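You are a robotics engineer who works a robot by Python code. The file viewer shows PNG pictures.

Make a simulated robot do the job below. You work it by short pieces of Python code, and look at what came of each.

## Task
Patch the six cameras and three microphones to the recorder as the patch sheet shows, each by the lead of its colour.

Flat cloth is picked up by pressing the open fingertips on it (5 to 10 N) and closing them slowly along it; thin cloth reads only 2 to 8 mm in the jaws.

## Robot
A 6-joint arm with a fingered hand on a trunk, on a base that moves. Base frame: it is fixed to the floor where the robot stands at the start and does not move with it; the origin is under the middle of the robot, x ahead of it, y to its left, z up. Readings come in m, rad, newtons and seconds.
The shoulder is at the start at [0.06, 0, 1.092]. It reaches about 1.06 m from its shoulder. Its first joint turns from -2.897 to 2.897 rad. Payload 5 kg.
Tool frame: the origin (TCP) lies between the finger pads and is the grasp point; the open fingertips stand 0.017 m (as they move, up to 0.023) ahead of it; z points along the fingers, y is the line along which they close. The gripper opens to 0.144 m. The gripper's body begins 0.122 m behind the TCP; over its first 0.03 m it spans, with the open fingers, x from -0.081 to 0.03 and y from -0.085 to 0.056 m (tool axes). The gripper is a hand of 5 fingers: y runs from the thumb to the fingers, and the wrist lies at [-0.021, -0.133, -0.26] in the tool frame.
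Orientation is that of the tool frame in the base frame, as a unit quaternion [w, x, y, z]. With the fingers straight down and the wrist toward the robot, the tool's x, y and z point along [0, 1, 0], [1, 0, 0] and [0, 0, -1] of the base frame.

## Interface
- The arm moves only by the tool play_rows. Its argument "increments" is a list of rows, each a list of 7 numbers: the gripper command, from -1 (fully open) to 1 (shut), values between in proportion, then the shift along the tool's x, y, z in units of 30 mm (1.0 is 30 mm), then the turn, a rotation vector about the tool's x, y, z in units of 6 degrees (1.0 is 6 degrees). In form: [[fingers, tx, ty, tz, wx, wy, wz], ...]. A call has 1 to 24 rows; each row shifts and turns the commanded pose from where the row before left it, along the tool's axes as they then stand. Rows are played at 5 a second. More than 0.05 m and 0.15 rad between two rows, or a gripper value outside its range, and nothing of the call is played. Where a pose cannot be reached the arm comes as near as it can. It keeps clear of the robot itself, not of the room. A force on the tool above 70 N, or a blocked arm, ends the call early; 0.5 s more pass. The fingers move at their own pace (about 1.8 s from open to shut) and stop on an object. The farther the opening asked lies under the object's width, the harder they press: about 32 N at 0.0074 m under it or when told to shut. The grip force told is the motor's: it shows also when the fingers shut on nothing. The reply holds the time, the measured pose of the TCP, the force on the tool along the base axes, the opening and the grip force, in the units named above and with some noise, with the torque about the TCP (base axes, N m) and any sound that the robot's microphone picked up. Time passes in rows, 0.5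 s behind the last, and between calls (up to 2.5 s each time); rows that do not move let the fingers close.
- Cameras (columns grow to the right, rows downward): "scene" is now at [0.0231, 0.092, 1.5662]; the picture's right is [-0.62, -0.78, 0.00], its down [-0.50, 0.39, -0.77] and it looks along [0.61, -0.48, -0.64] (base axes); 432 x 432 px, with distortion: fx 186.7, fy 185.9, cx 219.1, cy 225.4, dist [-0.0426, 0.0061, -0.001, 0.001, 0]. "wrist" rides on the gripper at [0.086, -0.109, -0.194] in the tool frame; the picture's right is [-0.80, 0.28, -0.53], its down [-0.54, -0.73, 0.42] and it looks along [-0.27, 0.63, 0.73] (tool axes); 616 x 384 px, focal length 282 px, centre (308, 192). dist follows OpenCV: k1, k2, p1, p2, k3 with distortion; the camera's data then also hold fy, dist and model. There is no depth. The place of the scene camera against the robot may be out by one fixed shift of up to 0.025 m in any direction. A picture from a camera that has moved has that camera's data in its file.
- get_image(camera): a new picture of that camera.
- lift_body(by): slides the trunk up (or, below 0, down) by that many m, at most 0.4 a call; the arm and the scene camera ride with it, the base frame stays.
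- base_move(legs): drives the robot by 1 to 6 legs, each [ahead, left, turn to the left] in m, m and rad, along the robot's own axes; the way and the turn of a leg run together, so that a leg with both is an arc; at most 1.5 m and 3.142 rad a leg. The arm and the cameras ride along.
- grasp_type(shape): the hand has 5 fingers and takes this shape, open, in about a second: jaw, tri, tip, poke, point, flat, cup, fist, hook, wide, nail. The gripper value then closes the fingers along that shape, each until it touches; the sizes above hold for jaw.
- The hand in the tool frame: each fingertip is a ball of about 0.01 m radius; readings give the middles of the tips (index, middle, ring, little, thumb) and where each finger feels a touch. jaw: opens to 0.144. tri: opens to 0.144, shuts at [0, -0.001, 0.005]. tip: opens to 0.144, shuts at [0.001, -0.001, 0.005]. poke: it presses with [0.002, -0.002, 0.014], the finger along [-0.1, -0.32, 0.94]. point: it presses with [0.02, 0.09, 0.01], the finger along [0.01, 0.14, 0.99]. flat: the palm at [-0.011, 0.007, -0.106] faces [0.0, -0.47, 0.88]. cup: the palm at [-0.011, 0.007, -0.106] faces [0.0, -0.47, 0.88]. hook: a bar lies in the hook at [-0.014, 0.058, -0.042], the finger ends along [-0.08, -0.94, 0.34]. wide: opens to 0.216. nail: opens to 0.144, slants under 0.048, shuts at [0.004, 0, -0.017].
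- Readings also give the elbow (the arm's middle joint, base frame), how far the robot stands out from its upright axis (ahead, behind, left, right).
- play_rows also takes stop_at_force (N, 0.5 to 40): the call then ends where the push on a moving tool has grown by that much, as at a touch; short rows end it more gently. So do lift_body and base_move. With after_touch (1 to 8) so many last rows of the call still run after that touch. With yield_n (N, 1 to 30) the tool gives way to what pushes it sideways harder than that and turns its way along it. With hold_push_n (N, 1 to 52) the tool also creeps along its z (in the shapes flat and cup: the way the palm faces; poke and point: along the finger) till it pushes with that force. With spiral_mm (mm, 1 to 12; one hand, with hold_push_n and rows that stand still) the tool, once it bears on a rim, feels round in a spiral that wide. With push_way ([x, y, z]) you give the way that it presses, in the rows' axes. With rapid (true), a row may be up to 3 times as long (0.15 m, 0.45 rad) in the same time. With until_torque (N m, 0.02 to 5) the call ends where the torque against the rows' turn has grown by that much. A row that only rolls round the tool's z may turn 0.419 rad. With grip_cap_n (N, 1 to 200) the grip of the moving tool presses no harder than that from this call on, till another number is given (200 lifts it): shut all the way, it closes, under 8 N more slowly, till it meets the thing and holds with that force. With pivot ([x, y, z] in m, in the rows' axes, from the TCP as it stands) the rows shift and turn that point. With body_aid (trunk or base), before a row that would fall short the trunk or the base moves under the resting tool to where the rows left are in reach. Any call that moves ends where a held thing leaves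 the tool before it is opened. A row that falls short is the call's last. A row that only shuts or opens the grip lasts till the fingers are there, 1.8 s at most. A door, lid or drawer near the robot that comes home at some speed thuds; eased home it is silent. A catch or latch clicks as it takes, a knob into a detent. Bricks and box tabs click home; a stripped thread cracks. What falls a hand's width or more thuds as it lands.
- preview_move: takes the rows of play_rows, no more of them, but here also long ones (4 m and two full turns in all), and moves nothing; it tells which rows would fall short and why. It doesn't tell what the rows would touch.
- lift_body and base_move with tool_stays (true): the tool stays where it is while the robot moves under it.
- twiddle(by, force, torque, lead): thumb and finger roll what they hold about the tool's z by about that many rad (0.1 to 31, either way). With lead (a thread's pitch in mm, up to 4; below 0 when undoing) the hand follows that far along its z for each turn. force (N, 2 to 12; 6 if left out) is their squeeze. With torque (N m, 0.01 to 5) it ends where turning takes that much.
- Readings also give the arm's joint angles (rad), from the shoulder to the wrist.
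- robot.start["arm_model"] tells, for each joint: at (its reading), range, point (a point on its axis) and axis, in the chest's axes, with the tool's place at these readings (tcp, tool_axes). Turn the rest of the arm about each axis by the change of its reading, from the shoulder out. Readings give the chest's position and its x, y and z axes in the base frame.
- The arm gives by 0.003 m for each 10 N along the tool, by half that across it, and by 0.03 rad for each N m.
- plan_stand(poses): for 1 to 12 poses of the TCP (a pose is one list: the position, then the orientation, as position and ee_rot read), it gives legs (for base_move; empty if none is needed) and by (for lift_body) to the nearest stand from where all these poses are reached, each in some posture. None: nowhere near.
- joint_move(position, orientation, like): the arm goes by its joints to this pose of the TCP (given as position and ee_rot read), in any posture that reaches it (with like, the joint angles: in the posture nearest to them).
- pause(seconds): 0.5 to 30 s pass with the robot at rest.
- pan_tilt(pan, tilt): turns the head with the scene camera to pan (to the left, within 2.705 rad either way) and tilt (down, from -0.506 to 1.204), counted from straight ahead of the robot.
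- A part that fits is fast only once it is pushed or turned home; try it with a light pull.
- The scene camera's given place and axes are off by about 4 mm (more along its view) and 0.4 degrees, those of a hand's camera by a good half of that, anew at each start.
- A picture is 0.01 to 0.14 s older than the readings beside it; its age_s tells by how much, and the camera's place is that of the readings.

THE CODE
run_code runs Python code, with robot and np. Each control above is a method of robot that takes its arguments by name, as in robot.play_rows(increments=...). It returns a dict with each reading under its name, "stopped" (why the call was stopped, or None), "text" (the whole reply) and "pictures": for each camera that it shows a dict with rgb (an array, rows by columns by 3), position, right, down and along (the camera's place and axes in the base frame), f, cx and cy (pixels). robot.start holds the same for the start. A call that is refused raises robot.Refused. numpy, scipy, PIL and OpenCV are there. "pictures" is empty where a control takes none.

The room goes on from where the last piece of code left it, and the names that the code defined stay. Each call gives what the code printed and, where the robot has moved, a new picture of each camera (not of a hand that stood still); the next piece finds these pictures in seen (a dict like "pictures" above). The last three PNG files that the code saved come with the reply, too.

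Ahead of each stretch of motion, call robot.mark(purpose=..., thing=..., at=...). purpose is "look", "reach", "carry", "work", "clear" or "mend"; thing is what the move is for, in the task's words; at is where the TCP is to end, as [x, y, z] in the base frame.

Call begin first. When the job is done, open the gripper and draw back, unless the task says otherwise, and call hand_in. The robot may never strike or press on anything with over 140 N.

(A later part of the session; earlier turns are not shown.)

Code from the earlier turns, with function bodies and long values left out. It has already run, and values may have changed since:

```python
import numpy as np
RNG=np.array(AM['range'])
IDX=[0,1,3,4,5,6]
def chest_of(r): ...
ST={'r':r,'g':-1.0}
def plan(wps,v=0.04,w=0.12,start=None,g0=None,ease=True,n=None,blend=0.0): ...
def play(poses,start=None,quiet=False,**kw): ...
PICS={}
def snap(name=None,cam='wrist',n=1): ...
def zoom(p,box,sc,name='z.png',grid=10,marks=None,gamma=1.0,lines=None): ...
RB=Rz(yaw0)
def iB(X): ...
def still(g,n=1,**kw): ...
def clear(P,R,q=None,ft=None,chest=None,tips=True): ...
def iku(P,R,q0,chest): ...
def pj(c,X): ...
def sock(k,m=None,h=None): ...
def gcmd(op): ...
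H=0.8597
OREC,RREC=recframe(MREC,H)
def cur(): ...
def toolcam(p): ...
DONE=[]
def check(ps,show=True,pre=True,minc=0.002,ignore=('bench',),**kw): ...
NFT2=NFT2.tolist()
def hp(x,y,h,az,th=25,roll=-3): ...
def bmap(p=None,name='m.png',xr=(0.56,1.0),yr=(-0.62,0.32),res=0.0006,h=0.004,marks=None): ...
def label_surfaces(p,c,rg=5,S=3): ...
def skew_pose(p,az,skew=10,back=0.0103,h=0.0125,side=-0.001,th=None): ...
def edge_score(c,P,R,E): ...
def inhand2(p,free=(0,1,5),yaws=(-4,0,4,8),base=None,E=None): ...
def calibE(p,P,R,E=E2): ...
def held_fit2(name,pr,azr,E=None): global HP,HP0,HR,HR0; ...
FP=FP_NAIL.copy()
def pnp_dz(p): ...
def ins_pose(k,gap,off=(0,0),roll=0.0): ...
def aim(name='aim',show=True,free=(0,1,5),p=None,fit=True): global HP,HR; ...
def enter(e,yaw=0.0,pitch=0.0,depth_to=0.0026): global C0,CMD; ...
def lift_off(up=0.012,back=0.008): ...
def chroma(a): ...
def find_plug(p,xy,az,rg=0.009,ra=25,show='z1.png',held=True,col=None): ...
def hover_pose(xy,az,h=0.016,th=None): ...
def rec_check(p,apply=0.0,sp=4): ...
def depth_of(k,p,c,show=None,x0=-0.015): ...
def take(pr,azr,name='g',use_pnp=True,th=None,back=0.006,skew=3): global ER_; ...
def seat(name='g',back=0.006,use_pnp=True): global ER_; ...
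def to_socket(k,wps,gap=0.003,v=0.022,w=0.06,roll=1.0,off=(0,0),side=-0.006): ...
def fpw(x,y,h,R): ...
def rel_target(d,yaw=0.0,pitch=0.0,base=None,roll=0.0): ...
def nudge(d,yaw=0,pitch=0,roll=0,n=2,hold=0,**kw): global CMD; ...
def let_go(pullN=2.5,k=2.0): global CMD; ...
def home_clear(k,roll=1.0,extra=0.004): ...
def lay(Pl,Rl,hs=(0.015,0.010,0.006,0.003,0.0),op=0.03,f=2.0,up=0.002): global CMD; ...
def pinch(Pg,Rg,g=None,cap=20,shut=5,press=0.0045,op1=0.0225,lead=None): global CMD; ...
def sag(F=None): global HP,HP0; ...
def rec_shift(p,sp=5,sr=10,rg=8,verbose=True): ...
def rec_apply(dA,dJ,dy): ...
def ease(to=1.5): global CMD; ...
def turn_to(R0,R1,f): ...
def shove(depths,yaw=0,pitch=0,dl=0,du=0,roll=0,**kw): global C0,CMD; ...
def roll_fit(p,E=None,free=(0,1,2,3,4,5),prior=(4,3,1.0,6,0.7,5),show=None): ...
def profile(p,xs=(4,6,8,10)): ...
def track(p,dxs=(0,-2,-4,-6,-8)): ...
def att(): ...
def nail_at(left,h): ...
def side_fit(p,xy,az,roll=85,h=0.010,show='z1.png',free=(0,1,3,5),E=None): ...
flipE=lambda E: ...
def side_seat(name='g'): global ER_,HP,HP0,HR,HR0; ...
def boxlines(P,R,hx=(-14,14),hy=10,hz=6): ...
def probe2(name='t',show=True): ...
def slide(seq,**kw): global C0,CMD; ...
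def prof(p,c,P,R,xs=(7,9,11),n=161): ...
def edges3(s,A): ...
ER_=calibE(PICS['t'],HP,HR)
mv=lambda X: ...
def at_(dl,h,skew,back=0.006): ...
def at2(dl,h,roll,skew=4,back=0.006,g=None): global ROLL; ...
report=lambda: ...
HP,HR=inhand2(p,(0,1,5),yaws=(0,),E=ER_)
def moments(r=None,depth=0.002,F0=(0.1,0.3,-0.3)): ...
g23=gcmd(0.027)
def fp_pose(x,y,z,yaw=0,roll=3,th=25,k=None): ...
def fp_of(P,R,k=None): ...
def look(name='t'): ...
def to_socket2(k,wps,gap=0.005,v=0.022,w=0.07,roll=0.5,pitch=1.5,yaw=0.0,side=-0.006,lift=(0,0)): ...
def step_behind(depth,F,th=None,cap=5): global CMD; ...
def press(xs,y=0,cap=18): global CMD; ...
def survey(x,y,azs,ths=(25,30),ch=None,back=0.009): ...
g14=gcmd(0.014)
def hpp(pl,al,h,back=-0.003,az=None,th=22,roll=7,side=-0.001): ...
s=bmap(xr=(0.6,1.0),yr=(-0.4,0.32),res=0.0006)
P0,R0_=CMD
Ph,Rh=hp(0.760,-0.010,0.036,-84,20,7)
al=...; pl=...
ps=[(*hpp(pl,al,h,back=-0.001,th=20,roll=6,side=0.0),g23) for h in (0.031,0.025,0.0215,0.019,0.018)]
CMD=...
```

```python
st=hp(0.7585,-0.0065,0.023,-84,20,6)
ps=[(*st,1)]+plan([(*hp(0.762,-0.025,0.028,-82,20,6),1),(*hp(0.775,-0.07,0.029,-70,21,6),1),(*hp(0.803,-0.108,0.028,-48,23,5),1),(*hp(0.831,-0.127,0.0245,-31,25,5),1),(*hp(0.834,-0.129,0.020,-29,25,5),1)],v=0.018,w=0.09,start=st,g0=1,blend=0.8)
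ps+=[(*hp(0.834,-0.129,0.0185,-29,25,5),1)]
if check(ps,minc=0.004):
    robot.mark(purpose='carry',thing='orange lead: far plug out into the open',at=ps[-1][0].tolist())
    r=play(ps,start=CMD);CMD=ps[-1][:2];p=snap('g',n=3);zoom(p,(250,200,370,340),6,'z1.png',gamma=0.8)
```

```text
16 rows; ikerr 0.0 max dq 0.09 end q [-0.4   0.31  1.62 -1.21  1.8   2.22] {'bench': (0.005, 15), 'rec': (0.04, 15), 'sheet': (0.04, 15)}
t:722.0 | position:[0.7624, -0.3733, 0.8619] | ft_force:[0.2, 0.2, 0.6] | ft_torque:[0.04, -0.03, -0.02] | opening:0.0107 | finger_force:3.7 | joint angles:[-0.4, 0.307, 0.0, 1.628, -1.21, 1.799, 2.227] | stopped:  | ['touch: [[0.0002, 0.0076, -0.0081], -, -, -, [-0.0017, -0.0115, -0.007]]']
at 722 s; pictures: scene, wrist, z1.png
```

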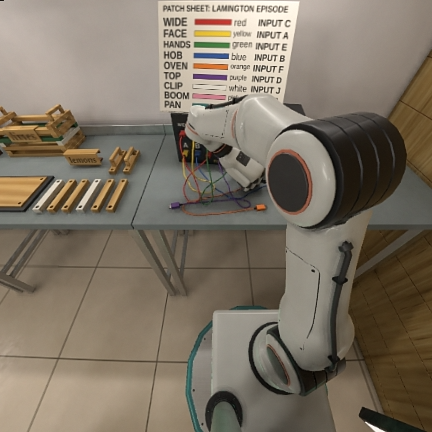

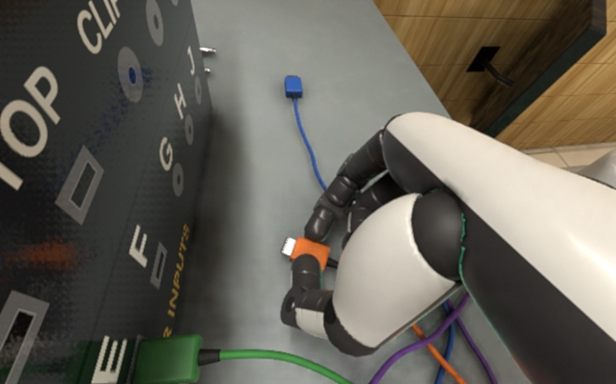

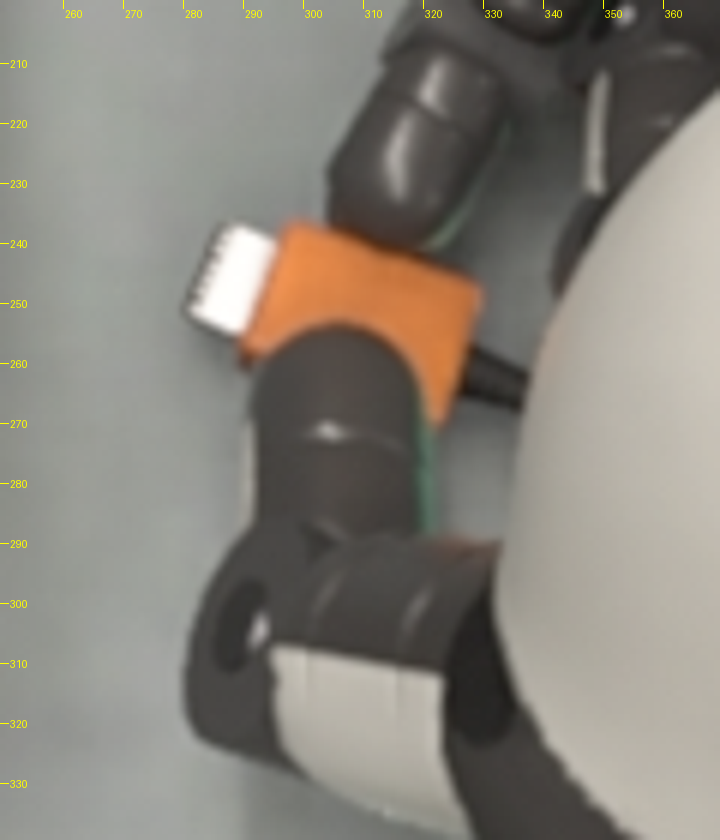

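```python
ROLL=np.radians(1.5);TH=np.radians(25);P0,R0_=CMD;g25=gcmd(0.026)
ps=[(P0-[0,0,0.0005],R0_,1),(P0-[0,0,0.0008],R0_,g25),(P0-[0,0,0.0012],R0_,g25),(*hp(0.8305,-0.1268,0.0168,-29,25,3),g25),(*hp(0.8275,-0.1252,0.0165,-29,25,1.5),g25)]
robot.mark(purpose='reach',thing='orange lead: far plug, full grip',at=ps[-1][0].tolist())
r=play(ps,start=CMD,grip_cap_n=20);CMD=ps[-1][:2]
p=snap('h',n=6);pl,al=find_plug(p,(0.835,-0.1295),np.radians(-29),rg=0.006,ra=20);print(np.round(iB(cur()[0]+cur()[1]@FP)-[0,0,H],4))
```

```text
t:724.3 | position:[0.7556, -0.3666, 0.8598] | ft_force:[0.5, -0.2, 0.6] | ft_torque:[-0.01, 0.03, 0.03] | opening:0.0275 | finger_force:0.0 | joint angles:[-0.422, 0.33, 0.0, 1.621, -1.26, 1.861, 2.196] | stopped:  | []
coarse 0.87 [ 0.837  -0.1265] -39
plug [ 0.8371 -0.127   0.8657] -41.4 {0: -0.01, 1: -0.12, 2: 0.07, 3: -0.3, 4: 0.09, 5: -0.58}
[ 0.8274 -0.1252  0.0153]
at 724 s; pictures: scene, wrist, z1.png
```

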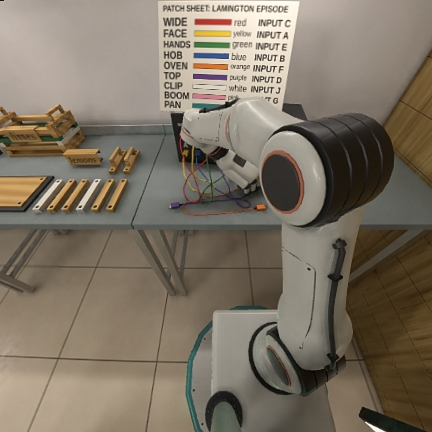

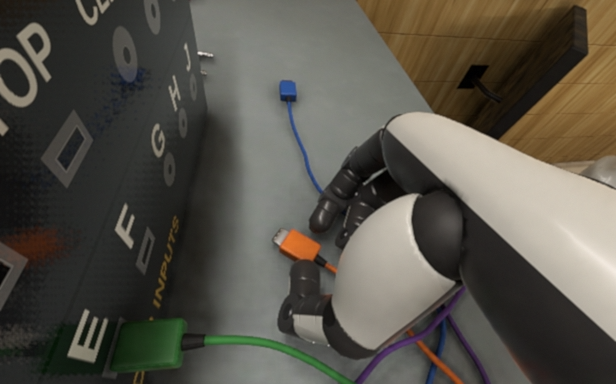

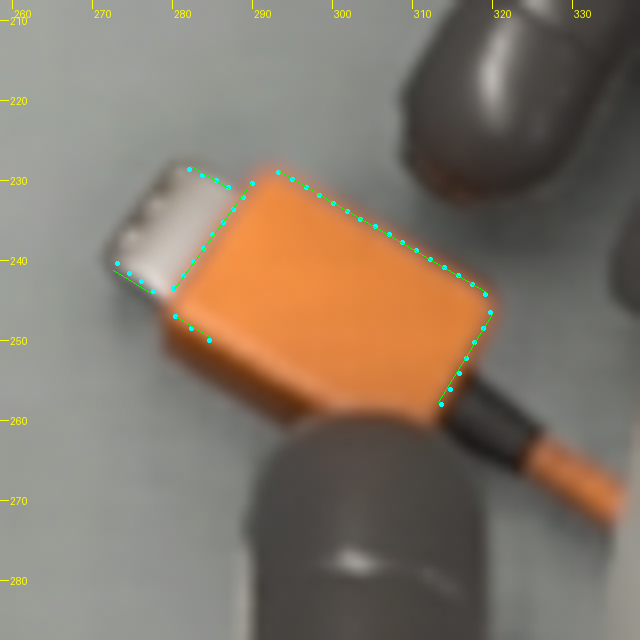

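```python
def repinch(pl,al,skew=4,back=0.0092,g0=None,press=0.0028):
    global CMD
    Pg,Rg=skew_pose(pl[:2],al,skew=skew,back=back);g0=ST['g'] if g0 is None else g0;g1=gcmd(0.0235)
    Rm=turn_to(CMD[1],Rg,0.6);Fp=CMD[0]+CMD[1]@FP;Fg=Pg+Rg@FP
    print(np.round(RB.T@(Fg-Fp)*1000,1),{k:round(v,3) for k,v in clear(Pg,Rg,ft=NFT2).items() if v<0.04})
    ps=[(0.4*Fp+0.6*Fg+[0,0,0.001]-Rm@FP,Rm,g0),(Pg+[0,0,0.001],Rg,g0),(Pg-[0,0,0.0012],Rg,(g0+g1)/2),(Pg-[0,0,press],Rg,g1),(Pg-[0,0,press],Rg,g1)]
    r=play(ps,start=CMD,stop_at_force=10,grip_cap_n=20,quiet=True);CMD=ps[-1][:2]
    print(r['stopped'],r['ft_force'],r.get('touch'),np.round(iB(cur()[0]+cur()[1]@FP)-[0,0,H],4))
    if r['stopped']: CMD=cur();return False
    r=still(1.0,4);ease();seat('g',back=back);c0=toolcam(PICS['g'])
    zoom(c0,(260,210,340,275),9,'z1.png',gamma=0.6,lines=[pj(c0,HP+np.array([e_[0],e_[1]])*1e-3@HR.T) for e_ in ER_]);return True
repinch(pl,al,skew=5)
```

```text
[ 2.1  3.6 -4. ] {'bench': 0.002, 'rec': 0.024, 'sheet': 0.024}
None [0.1, 0.1, 2.8] [[-0.001, 0.0216, -0.0112], None, None, None, [0.0003, -0.0106, -0.0128]] [ 0.8292 -0.1212  0.0108]
t:726.9 | position:[0.7573, -0.3647, 0.8539] | ft_force:[-0.3, -0.2, 3.6] | mean force:[-0.69, -0.12, 3.0] | ft_torque:[-0.03, 0.07, 0.0] | opening:0.017 | finger_force:19.6 | joint angles:[-0.419, 0.403, 0.0, 1.529, -1.278, 1.984, 2.222] | stopped:  | ['touch: [[0.0011, 0.0115, -0.0131], -, -, -, [0.001, -0.0087, -0.0148]]']
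held [ 9.29 -0.22 -6.15] [ 0. -0. -2.] {0: -0.18, 1: -0.12, 2: 0.36, 3: 0.2, 4: 0.18, 5: -0.08, 6: 0.09} finger mid [-0.1 -0.3  1.3]
pnp: plug too high by 0.56 tilt [ -0.1  -0.  -31.3]
held now [ 9.3 -0.1 -6.5]
at 727 s; pictures: scene, wrist, z1.png
```

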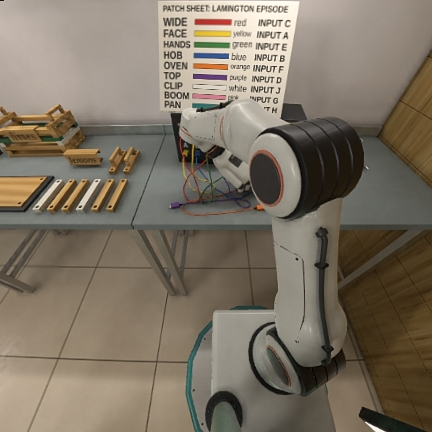

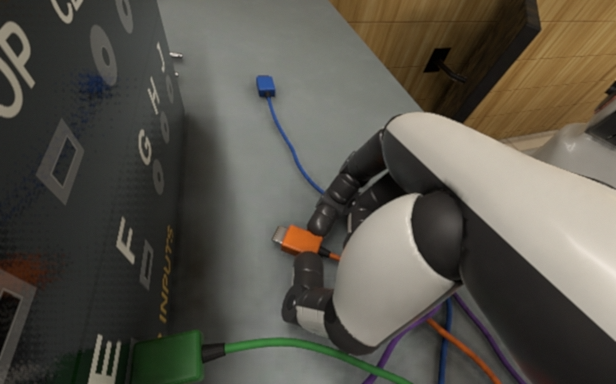

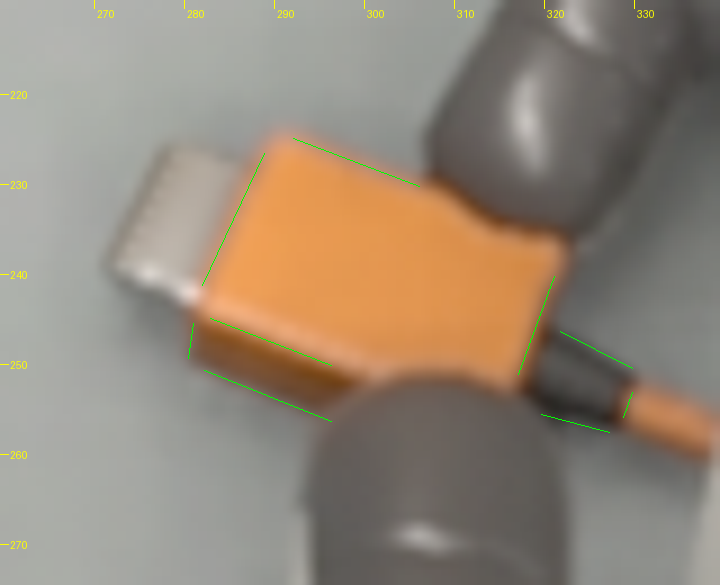

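```python
sag();KK='F';WHAT='orange lead into INPUT F'
ps=to_socket2('F',[hp(0.845,-0.128,0.066,-15,25,1.5)],lift=(0.002,-0.006),roll=-0.3,pitch=1.5,side=-0.008)
home_clear('F')
if check(ps,minc=0.005):
    robot.mark(purpose='carry',thing=WHAT,at=ps[-1][0].tolist())
    r=play(ps,start=CMD);CMD=ps[-1][:2];e,ang=aim();print(fp_of(*CMD))
```

```text
at home F {'rec': 0.008, 'sheet': 0.028} 1.0971346485083604e-11
17 rows; ikerr 0.0 max dq 0.06 end q [-0.39  0.3   1.54 -1.23  1.61  1.89] {'bench': (0.005, 0), 'rec': (0.025, 0), 'sheet': (0.024, 0)}
t:730.5 | position:[0.8248, -0.3729, 0.9047] | ft_force:[-0.3, 0.3, -0.3] | ft_torque:[0.0, 0.01, 0.01] | opening:0.0159 | finger_force:20.1 | joint angles:[-0.382, 0.293, 0.0, 1.55, -1.23, 1.607, 1.892] | stopped:  | ['touch: [[0.0049, 0.0097, -0.0159], -, -, -, [0.0032, -0.0088, -0.0174]]']
in hand [0.3 0.7 0. ] [-0.  -2.1  3.8] {0: 0.13, 1: -0.06, 2: -0.11, 3: 0.1, 4: 0.08, 5: -0.36, 6: 0.18, 7: -0.43, 8: 0.15} score [40.3]
in hand [0.2 0.7 0. ] [-0.  -0.   2.9] {0: 0.14, 1: 0.15, 2: -0.06, 3: 0.1, 4: 0.07, 5: -0.44, 6: 0.16, 7: -0.44, 8: -0.12} score [39.3, 39.3]
tip [-5.5  1.6  0.7] ang [-0.4  1.6  3.1] | by reading [-4.8  1.3  0.2] | by cmd [-4.9  1.8 -0. ] F [-0.4  0.1 -0.3] op 0.0159 thumb x 0.0029
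(array([-37.1,   0.1,   7.7]), array([ 2.6,  1.3, 23.5]))
at 731 s; pictures: scene, wrist, z2.png
```

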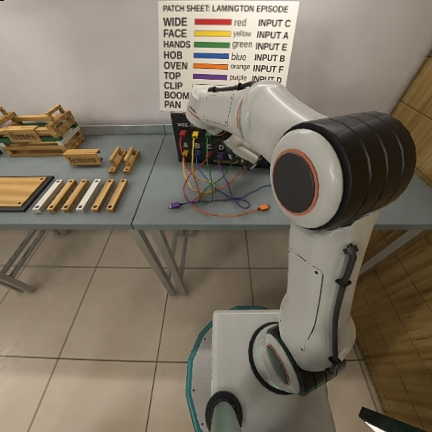

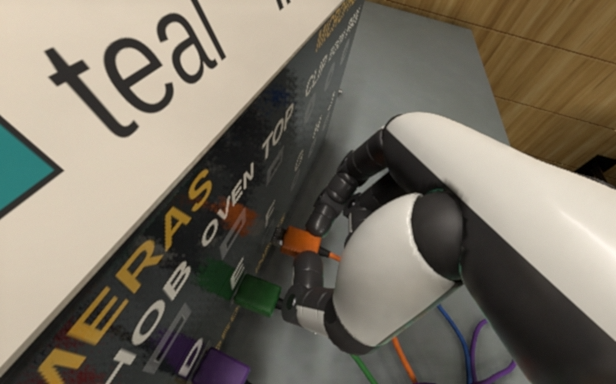

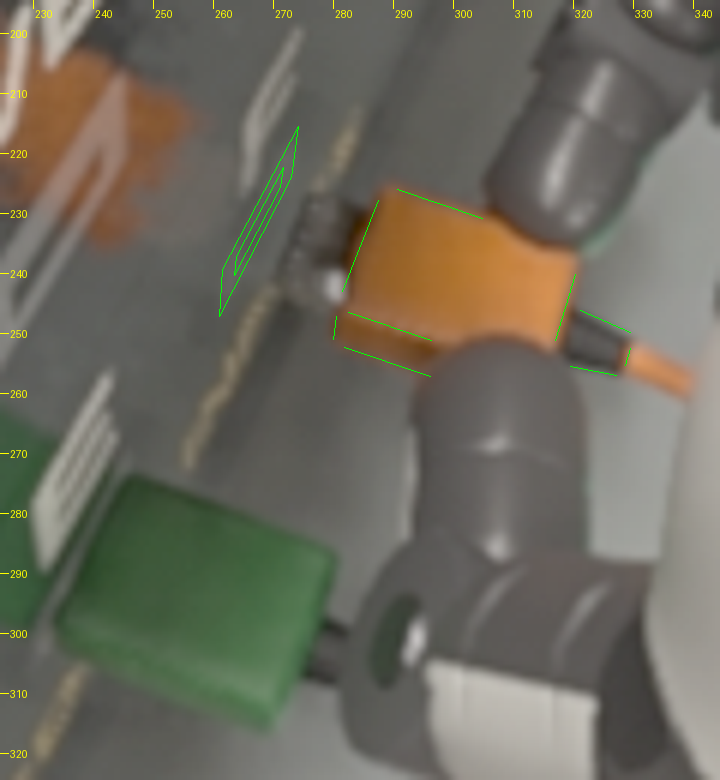

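```python
o=enter(np.array([-5.3,2.0,0.4])*1e-3,yaw=np.radians(-3.3),depth_to=0.0036);moments(depth=0.001);print(fp_of(*CMD))
```

```text
F [-4.9 -0.8  0.5] tip [0.8 1.9 0.2] yaw 3.4 FP [-30.1  -0.2   7.9] read [-29.5  -0.    6.9] | slip [-1.4  0.7 -0. ] 3.5 (36) thumb x 0.0018 T [ 0.08 -0.06  0.04] [] 
   moments at the slot [0.071 0.01  0.069]
(array([-28.3,  -0. ,   7.3]), array([-0.7,  1.3, 23.5]))
at 732 s; pictures: scene, wrist, z1.png
```

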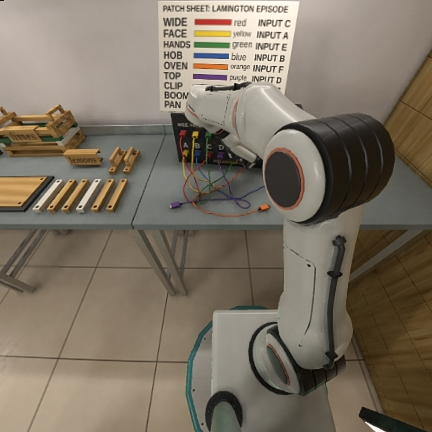

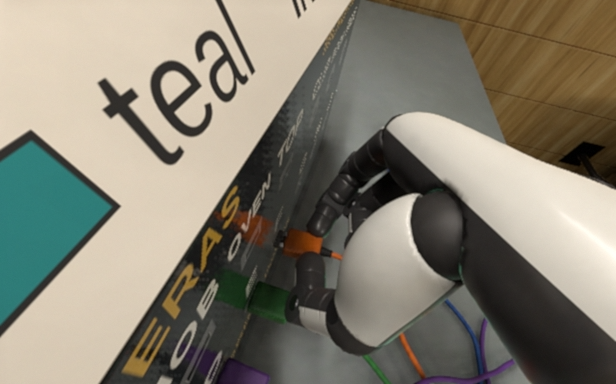

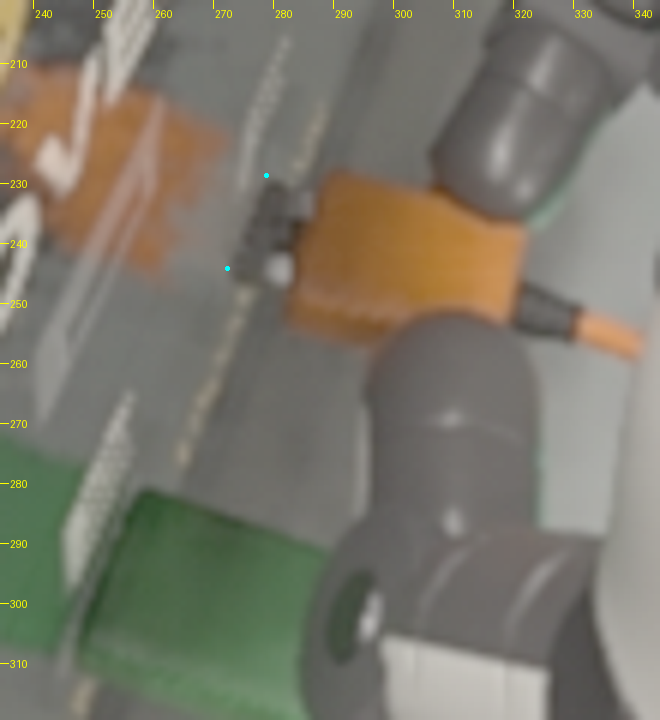

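```python
o=slide([(2.4,-0.7,0.1,0,0.5,0.2),(1.8,-1.5,0.2,-0.3,1.0,0.4),(2.6,-1.9,0.2,-0.6,1.2,0.4),(4,-2.0,0.1,-1.0,1.2,0.3),(5.2,-2.0,0,-1.5,1.2,0),(5.2,-2.0,0,-1.5,1.2,0),(5.2,-2.0,0,-1.5,1.2,0)]);moments(depth=0.001);print(fp_of(*CMD))
```

```text
F [-5.5  0.   0.4] tip [2.1 1.8 1.2] yaw 5.1 FP [-28.2  -1.3   9.5] read [-28.3  -1.4   9. ] | slip [-1.7  1.3 -0. ] 6.4 (34) thumb x 0.0009 T [ 0.03 -0.06  0.04] [] 
   grip 20.2 0.0156 [0.0039, 0.0177, -0.0155] [0.0009, -0.0168, -0.0193]
   moments at the slot [0.025 0.005 0.036]
(array([-26.5,  -1.2,   8. ]), array([-2.2,  1.2, 22.3]))
at 734 s; pictures: scene, wrist, z1.png
```

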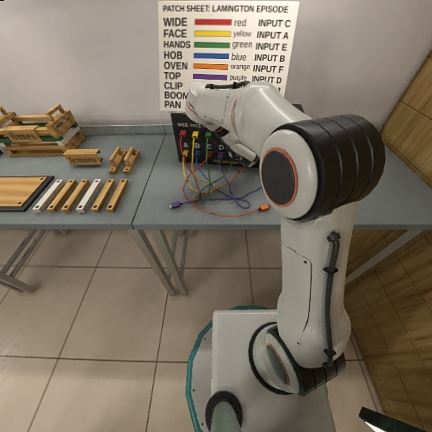

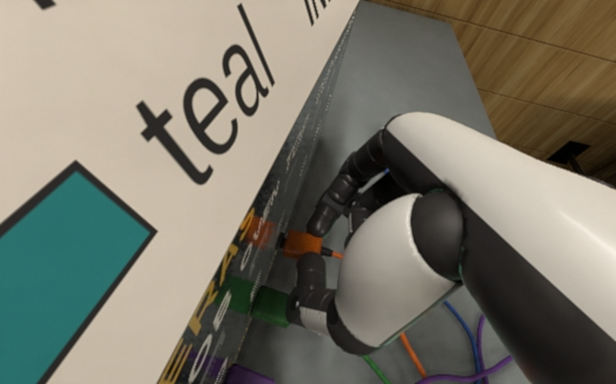

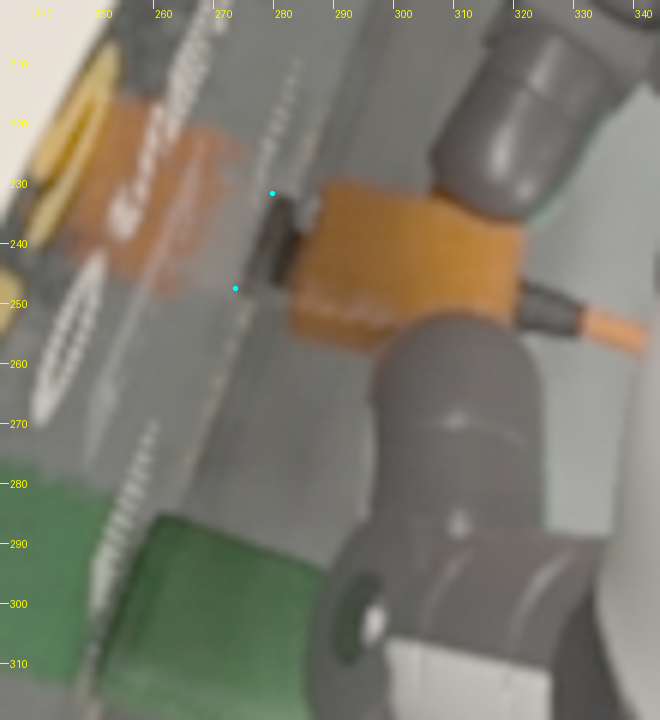

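```python
o=slide([(6,-0.2,-0.3,-1.0,0,0.3),(7,-0.4,-0.6,-2.0,0,-0.7),(7.8,-0.6,-0.9,-2.8,0,0.2),(8.6,-0.6,-1.1,-3,0,-1.2),(9.2,-0.6,-1.2,-3,0,-0.2),(9.4,-0.6,-1.2,-3,0,-0.8),(9.4,-0.6,-1.2,-3,0,-0.8),(9.4,-0.6,-1.2,-3,0,-0.8)],grip_cap_n=23);moments(depth=0.002);print(fp_of(*CMD))
```

```text
F [-10.4  -1.4   4. ] tip [3.9 1.3 1.5] yaw 3.2 FP [-25.6  -0.3   9.7] read [-25.2   0.3   8.6] | slip [-2.7  0.9 -0. ] 7.7 (32) thumb x 0.0004 T [ 0.09 -0.15  0.06] [] 
   grip 23.2 0.015 [0.0039, 0.0177, -0.0155] [0.0004, -0.0174, -0.0194]
   moments at the slot [0.071 0.039 0.091]
(array([-22.2,   0. ,   6.8]), array([-5.2,  0.4, 22.4]))
at 736 s; pictures: scene, wrist, z1.png
```

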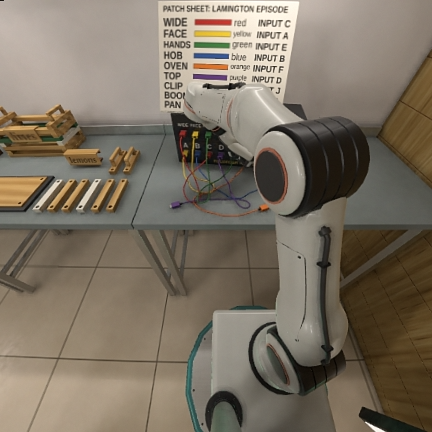

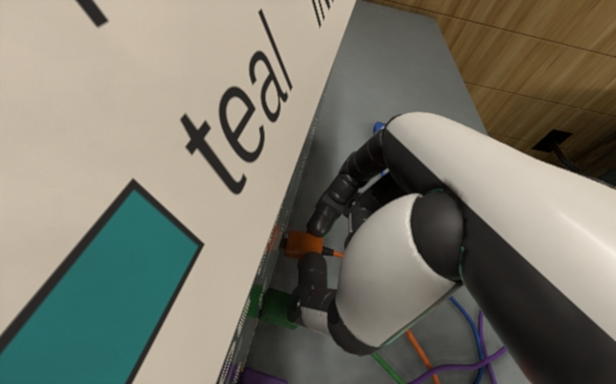

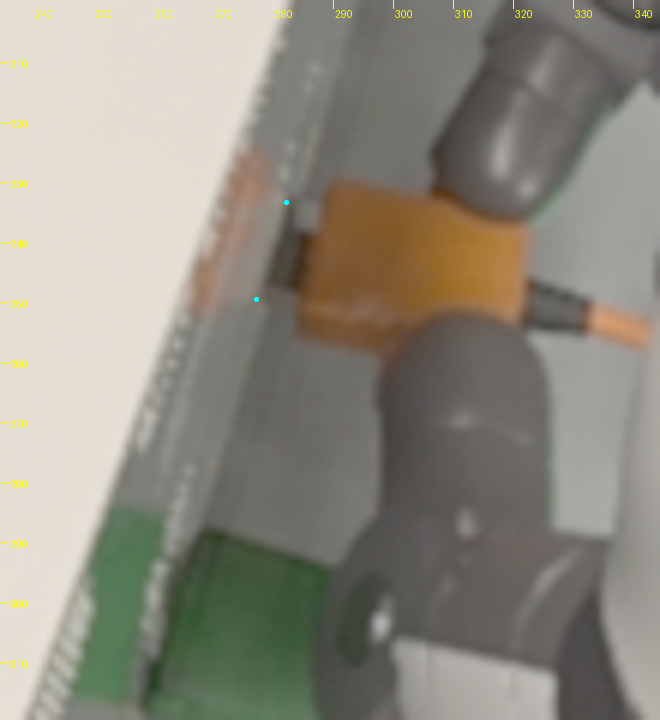

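```python
step_behind(3.8,10.4,th=26)
def bootend():
    r=ST['r'];T=r['touch'];m=np.mean([t for t in (T[0],T[4]) if t is not None],0);P,R=cur()
    v=RREC.T@(P+R@m-sock(KK))*1000;print('contact at',np.round(v,1),'cmd',fp_of(*CMD));return v
v=bootend()
```

```text
F [-6.5  0.3 -0.3] tip [3.6 1.  0. ] yaw -1.7 24 FP [-49.8   0.5   4.3] read [-48.9  -0.2   4. ] [[0.0076, 0.0005, -0.0113], None, None, None, [0.0088, -0.0046, -0.0119]] 0.0 4.8 []
contact at [-41.9   1.7   1.7] cmd (array([-47. ,  -0. ,   4.5]), array([ 0.,  7., 26.]))
at 744 s; pictures: scene, wrist, z1.png
```

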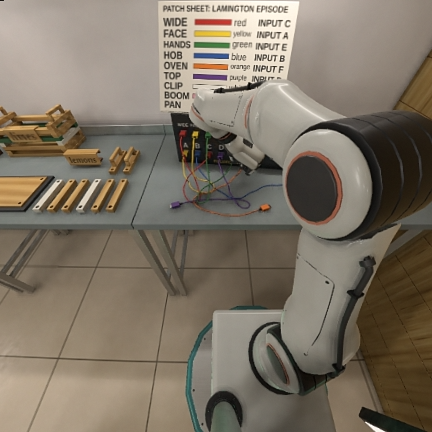

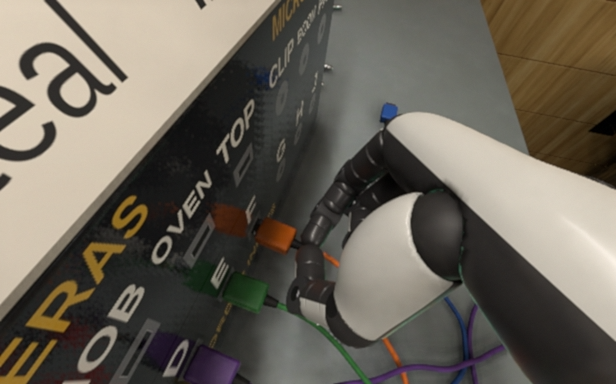

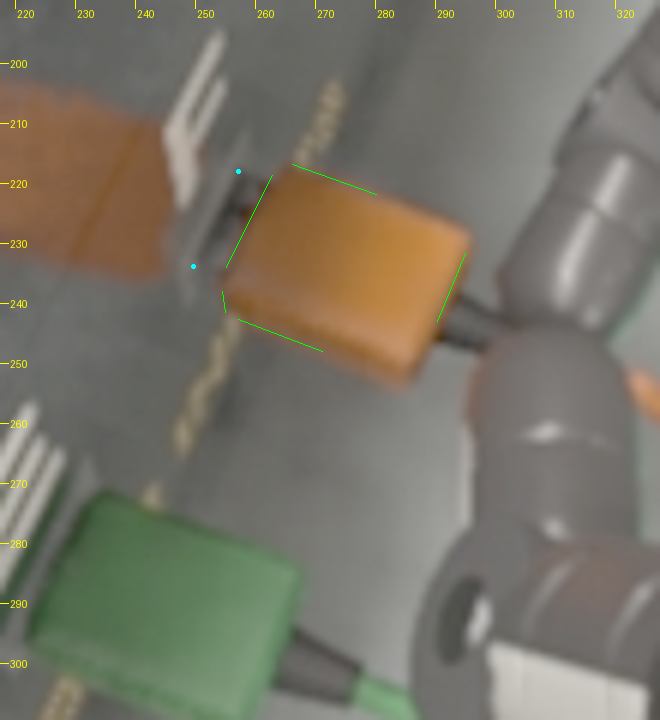

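```python
ps=[(*fp_pose(x_,y_,z_,0,7,26),1) for x_,y_,z_ in ((-47.3,-0.9,5.7),(-46.8,-1.8,6.8),(-45.3,-2.1,7.1),(-43.6,-2.1,7),(-41.9,-2.1,6.8),(-40.3,-2.1,6.7),(-39,-2.1,6.6),(-39,-2.1,6.6),(-39,-2.1,6.6))]
robot.mark(purpose='work',thing=WHAT+': press home',at=ps[-1][0].tolist())
r=play(ps,start=CMD,grip_cap_n=18,quiet=True);CMD=ps[-1][:2];look();v=bootend()
```

```text
F [-9.7  0.6  0.3] tip [7.9 0.4 0. ] yaw -1.1 23 FP [-42.8  -1.    7.4] read [-43.5   0.4   8. ] [[0.006, -0.0001, -0.0132], None, None, None, [0.0057, -0.0058, -0.0123]] 0.0 4.8 []
contact at [-39.1   3.1   5.7] cmd (array([-39. ,  -2.1,   6.6]), array([ 0.,  7., 26.]))
at 746 s; pictures: scene, wrist, z1.png
```

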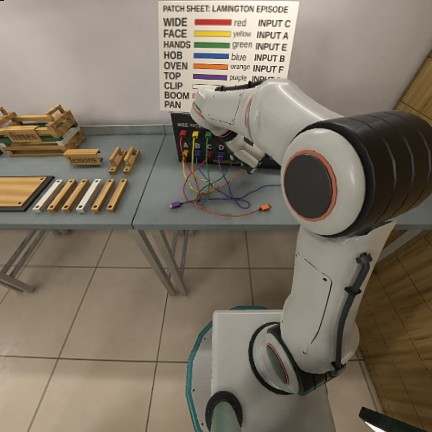

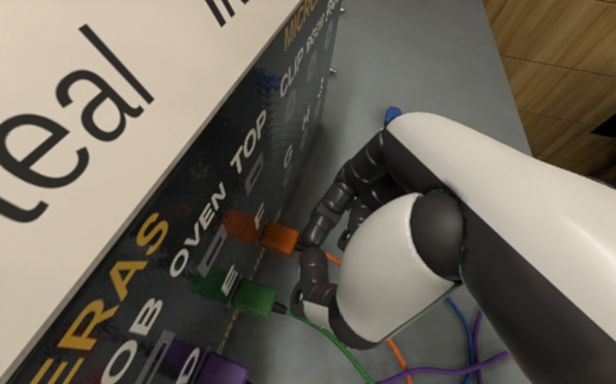

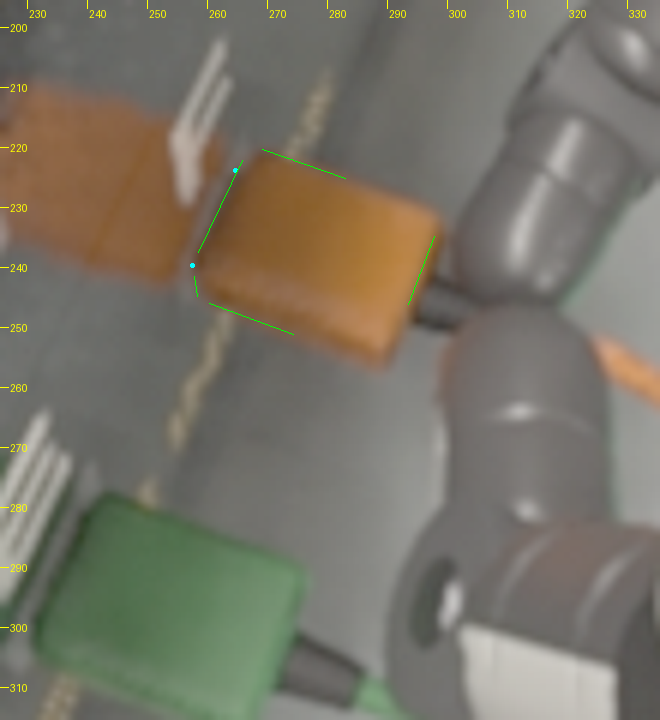

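```python
s_=press([-37.8,-36.8],y=-0.4)
```

```text
F [-11.5   0.4  -0.3] tip [8.4 0.6 0. ] yaw 0.7 24 FP [-41.9  -1.6   7.3] read [-41.5  -1.2   6.6] [[0.0051, 0.0, -0.0128], None, None, None, [0.0049, -0.0064, -0.0125]] 0.0 5.6 ['heard: snap']
at 747 s; pictures: scene, wrist, z1.png
```

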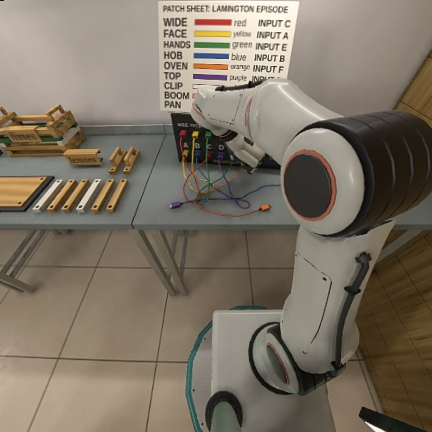

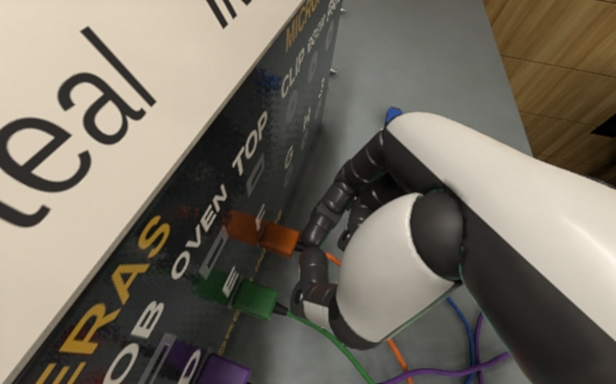

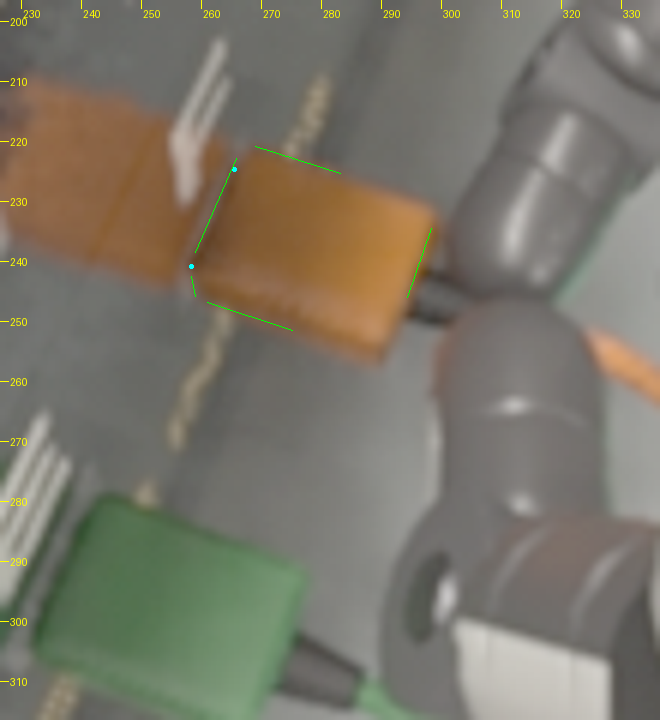

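```python
DONE.append('F');ch=chest_of(ST['r'])
s=bmap(xr=(0.6,1.0),yr=(-0.4,0.32),res=0.0006)
for th in (0,8,15):
  for roll in (4,8):
    q=np.array(ST['r']['joint angles']);out=[]
    for az in (-20,-40,-60,-72,-80,-88):
        P,R=hp(0.8116,-0.334,0.017,az,th,roll);q,e=iku(P,R,q,ch);marg=np.minimum(q[IDX]-RNG[IDX,0],RNG[IDX,1]-q[IDX]);c_=clear(P,R,q,ft=NFT2,chest=ch);c_.pop('bench');k=min(c_,key=c_.get)
        if az<-65: out.append(f'{az}: {k} {c_[k]:.3f} m{marg.min():.2f}')
    print(th,roll,' | '.join(out))
```

```text
0 4 -72: rec -0.009 m0.36 | -80: rec -0.015 m0.26 | -88: rec -0.019 m0.16
0 8 -72: rec 0.005 m0.51 | -80: rec -0.001 m0.44 | -88: rec -0.005 m0.37
8 4 -72: sheet -0.007 m0.50 | -80: sheet -0.011 m0.38 | -88: rec -0.019 m0.27
8 8 -72: sheet 0.012 m0.63 | -80: rec 0.003 m0.54 | -88: rec -0.005 m0.45
15 4 -72: sheet -0.005 m0.59 | -80: sheet -0.019 m0.46 | -88: sheet -0.028 m0.33
15 8 -72: sheet 0.013 m0.71 | -80: sheet -0.001 m0.60 | -88: sheet -0.011 m0.49
at 747 s; pictures: m.png
```

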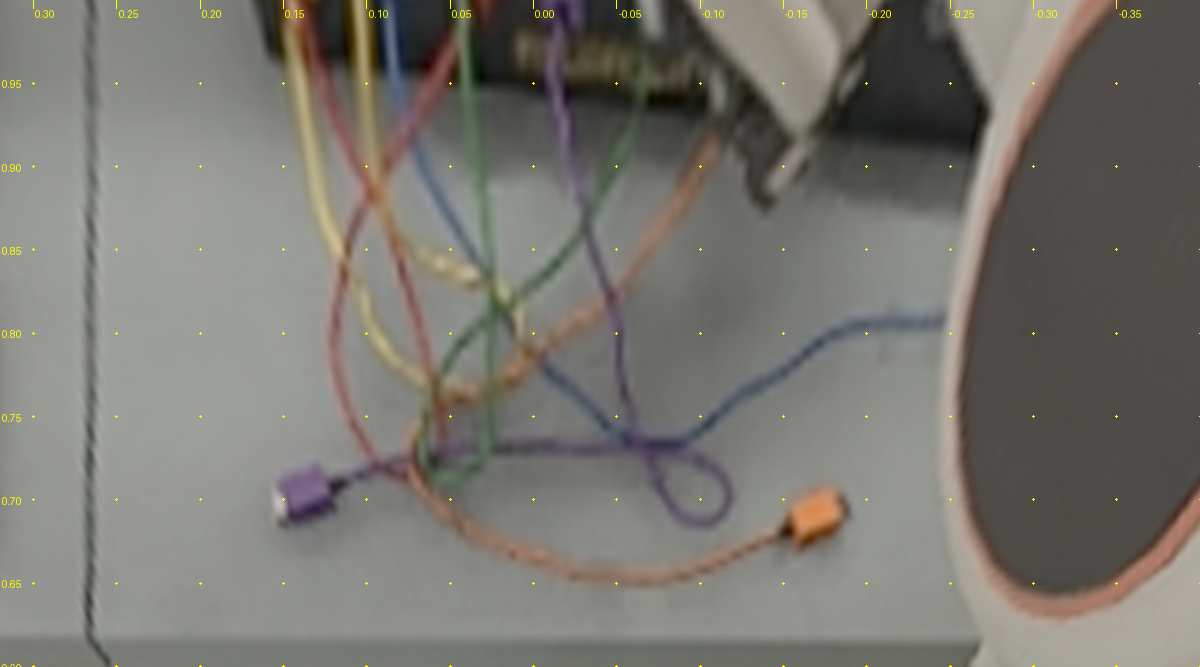

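```python
def leave():
    (x,y,z),(yw,rl,th)=fp_of(*CMD)
    return [(*fp_pose(x-3,y,z+0.6,yw,rl,th),1),(*fp_pose(x-7,y,z+1.2,yw,rl,th),g14),(*fp_pose(x-9,y,z+5,yw,rl,th),g14),(*fp_pose(x-13,y-1,z+14,yw,rl,th),gcmd(0.018))]
ps=leave();g34=gcmd(0.034)
Ph,Rh=hp(0.8116,-0.333,0.034,-68,15,9)
ps+=plan([(*hp(0.855,-0.15,0.08,-12,25,7),g34),(*hp(0.80,-0.27,0.065,-45,19,9),g34),(Ph+[0,0,0.008]+RB@np.array([-0.004,0.006,0]),turn_to(hp(0,0,0,-45,19,9)[1],Rh,0.85),g34),(Ph,Rh,g34)],v=0.028,w=0.11,start=ps[-1][:2],g0=ps[-1][2],blend=1.0)
if check(ps,minc=0.012):
    robot.mark(purpose='reach',thing='blue lead: free plug',at=Ph.tolist())
    r=play(ps,start=CMD,grip_cap_n=8);CMD=ps[-1][:2]
    p=snap('h',n=6);pl,al=find_plug(p,(0.8116,-0.333),np.radians(-92),rg=0.012,ra=25);print(np.round(iB(cur()[0]+cur()[1]@FP)-[0,0,H],4))
```

```text
16 rows; ikerr 0.0 max dq 0.06 end q [ 0.06  0.42  1.36 -1.14  2.13  2.08] {'bench': (0.023, 15), 'rec': (0.027, 0), 'sheet': (0.033, 15)}
t:750.8 | position:[0.6821, -0.5604, 0.8769] | ft_force:[0.8, 0.6, -0.5] | ft_torque:[-0.01, 0.0, 0.0] | opening:0.0329 | finger_force:0.1 | joint angles:[0.065, 0.426, 0.0, 1.361, -1.141, 2.122, 2.075] | stopped:  | []
coarse 0.92 [ 0.8136 -0.337 ] -92
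plug [ 0.8126 -0.3372  0.8657] -96.3 {0: -0.02, 1: -0.12, 2: 0.47, 3: -0.04, 4: -0.06, 5: -0.11}
[ 0.8126 -0.3344  0.0337]
at 751 s; pictures: scene, wrist, z1.png
```

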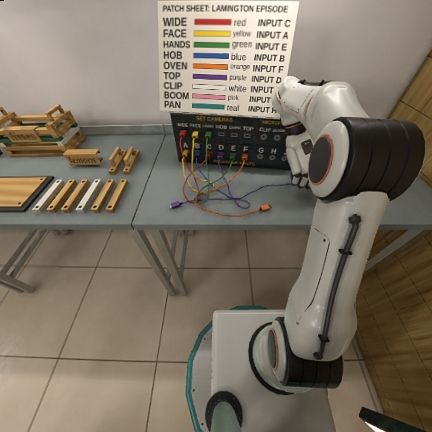

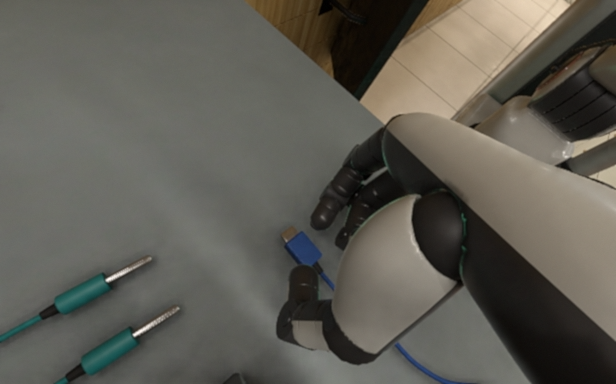

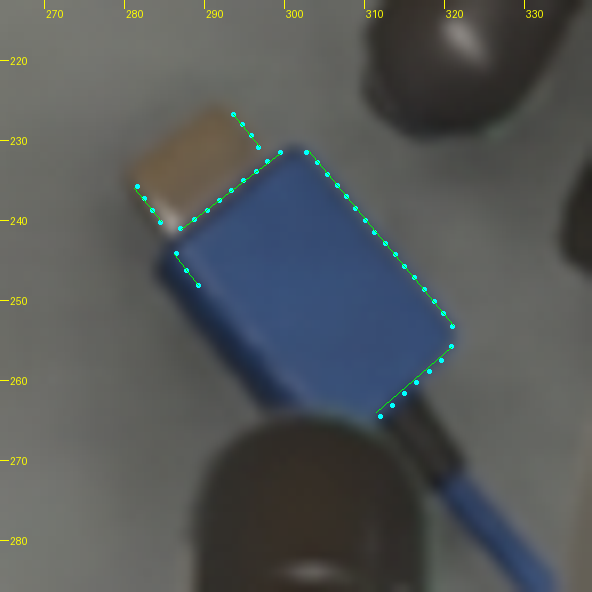

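```python
PICS['teal0']=p
ps=[(*hpp(pl,al,h,back=0.0,az=a_,th=15,roll=9,side=0.0),g34) for h,a_ in ((0.029,-70),(0.024,-72),(0.020,-73),(0.0172,-73),(0.0165,-73))]
if check(ps,minc=0.008):
    r=play(ps,start=CMD,stop_at_force=4,grip_cap_n=8);CMD=ps[-1][:2] if not r['stopped'] else cur()
    print(np.round(iB(cur()[0]+cur()[1]@FP)-[0,0,H],4))
    if iB(cur()[0]+cur()[1]@FP)[2]-H<0.0195:
        r=still(1.0,4);p=snap('g',n=3);zoom(p,(250,200,370,340),6,'z1.png',gamma=0.8)
```

```text
5 rows; ikerr 0.0 max dq 0.03 end q [ 0.08  0.46  1.35 -1.12  2.13  2.15] {'bench': (0.001, 4), 'rec': (0.015, 3), 'sheet': (0.014, 4)}
t:752.1 | position:[0.6804, -0.564, 0.8588] | ft_force:[-0.3, -0.4, -0.5] | ft_torque:[-0.03, 0.01, 0.02] | opening:0.0329 | finger_force:0.1 | joint angles:[0.077, 0.461, 0.0, 1.351, -1.114, 2.122, 2.154] | stopped:  | []
[ 0.8138 -0.3369  0.0167]
t:754.4 | position:[0.6804, -0.5645, 0.8596] | ft_force:[-0.5, 0.0, 1.9] | mean force:[0.03, 0.07, 0.61] | ft_torque:[-0.01, -0.02, 0.01] | opening:0.0134 | finger_force:8.1 | joint angles:[0.079, 0.461, 0.0, 1.349, -1.115, 2.122, 2.152] | stopped:  | ['touch: [[0.0014, 0.0081, -0.009], -, -, -, [-0.0031, -0.0121, -0.008]]']
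at 754 s; pictures: scene, wrist, z1.png
```

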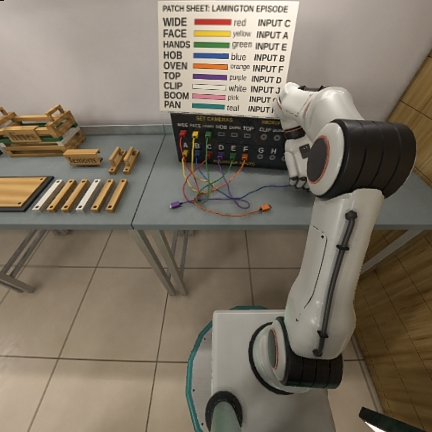

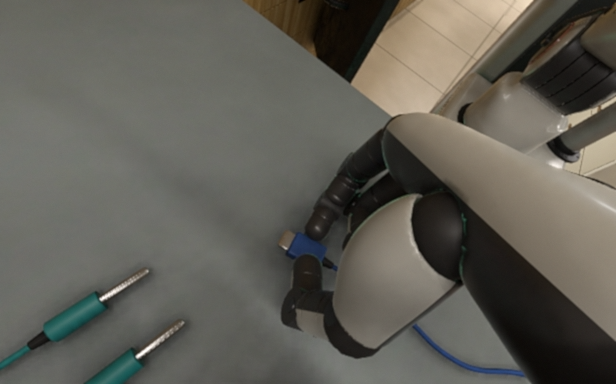

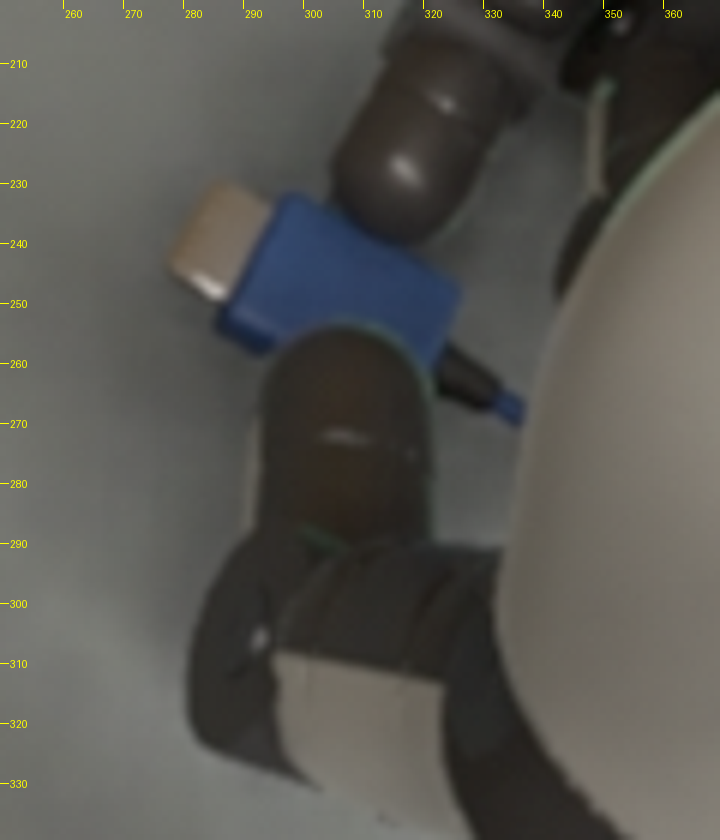

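```python
st=hp(0.8105,-0.336,0.0195,-71,15,9)
ps=[(*st,1)]+plan([(*hp(0.795,-0.31,0.021,-55,15,8),1),(*hp(0.79,-0.272,0.020,-33,15,7),1),(*hp(0.79,-0.268,0.0175,-30,15,6),1)],v=0.014,w=0.09,start=st,g0=1,blend=0.8)
g25=gcmd(0.026)
ps+=[(*hp(0.79,-0.268,0.017,-30,15,6),g25),(*hp(0.7895,-0.2677,0.0168,-31,16.5,5.5),g25),(*hp(0.788,-0.2668,0.0168,-34,21,4),g25),(*hp(0.7865,-0.2655,0.0168,-37,26,2.5),g25),(*hp(0.785,-0.2645,0.0168,-39,30,1.5),g25)]
if check(ps,minc=0.008):
    robot.mark(purpose='carry',thing='blue lead: turn the free plug for the full grip',at=ps[-1][0].tolist())
    r=play(ps,start=CMD);CMD=ps[-1][:2]
    p=snap('h',n=6);pl,al=find_plug(p,(0.7915,-0.2695),np.radians(-42),rg=0.008,ra=30);print(np.round(iB(cur()[0]+cur()[1]@FP)-[0,0,H],4))
```

```text
16 rows; ikerr 0.0 max dq 0.13 end q [-0.22  0.18  1.85 -1.28  1.73  2.35] {'bench': (0.004, 12), 'rec': (0.012, 2), 'sheet': (0.021, 0)}
t:758.8 | position:[0.6756, -0.4904, 0.8607] | ft_force:[1.8, 0.5, -0.7] | ft_torque:[-0.01, -0.02, 0.0] | opening:0.0257 | finger_force:0.0 | joint angles:[-0.213, 0.175, 0.0, 1.854, -1.283, 1.724, 2.351] | stopped:  | []
coarse 0.46 [ 0.7925 -0.2765] -12
plug [ 0.7929 -0.2793  0.8657] -3.3 {1: 0.04, 2: -0.62, 3: 0.03}
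[ 0.7856 -0.2653  0.0181]
at 759 s; pictures: scene, wrist, z1.png
```

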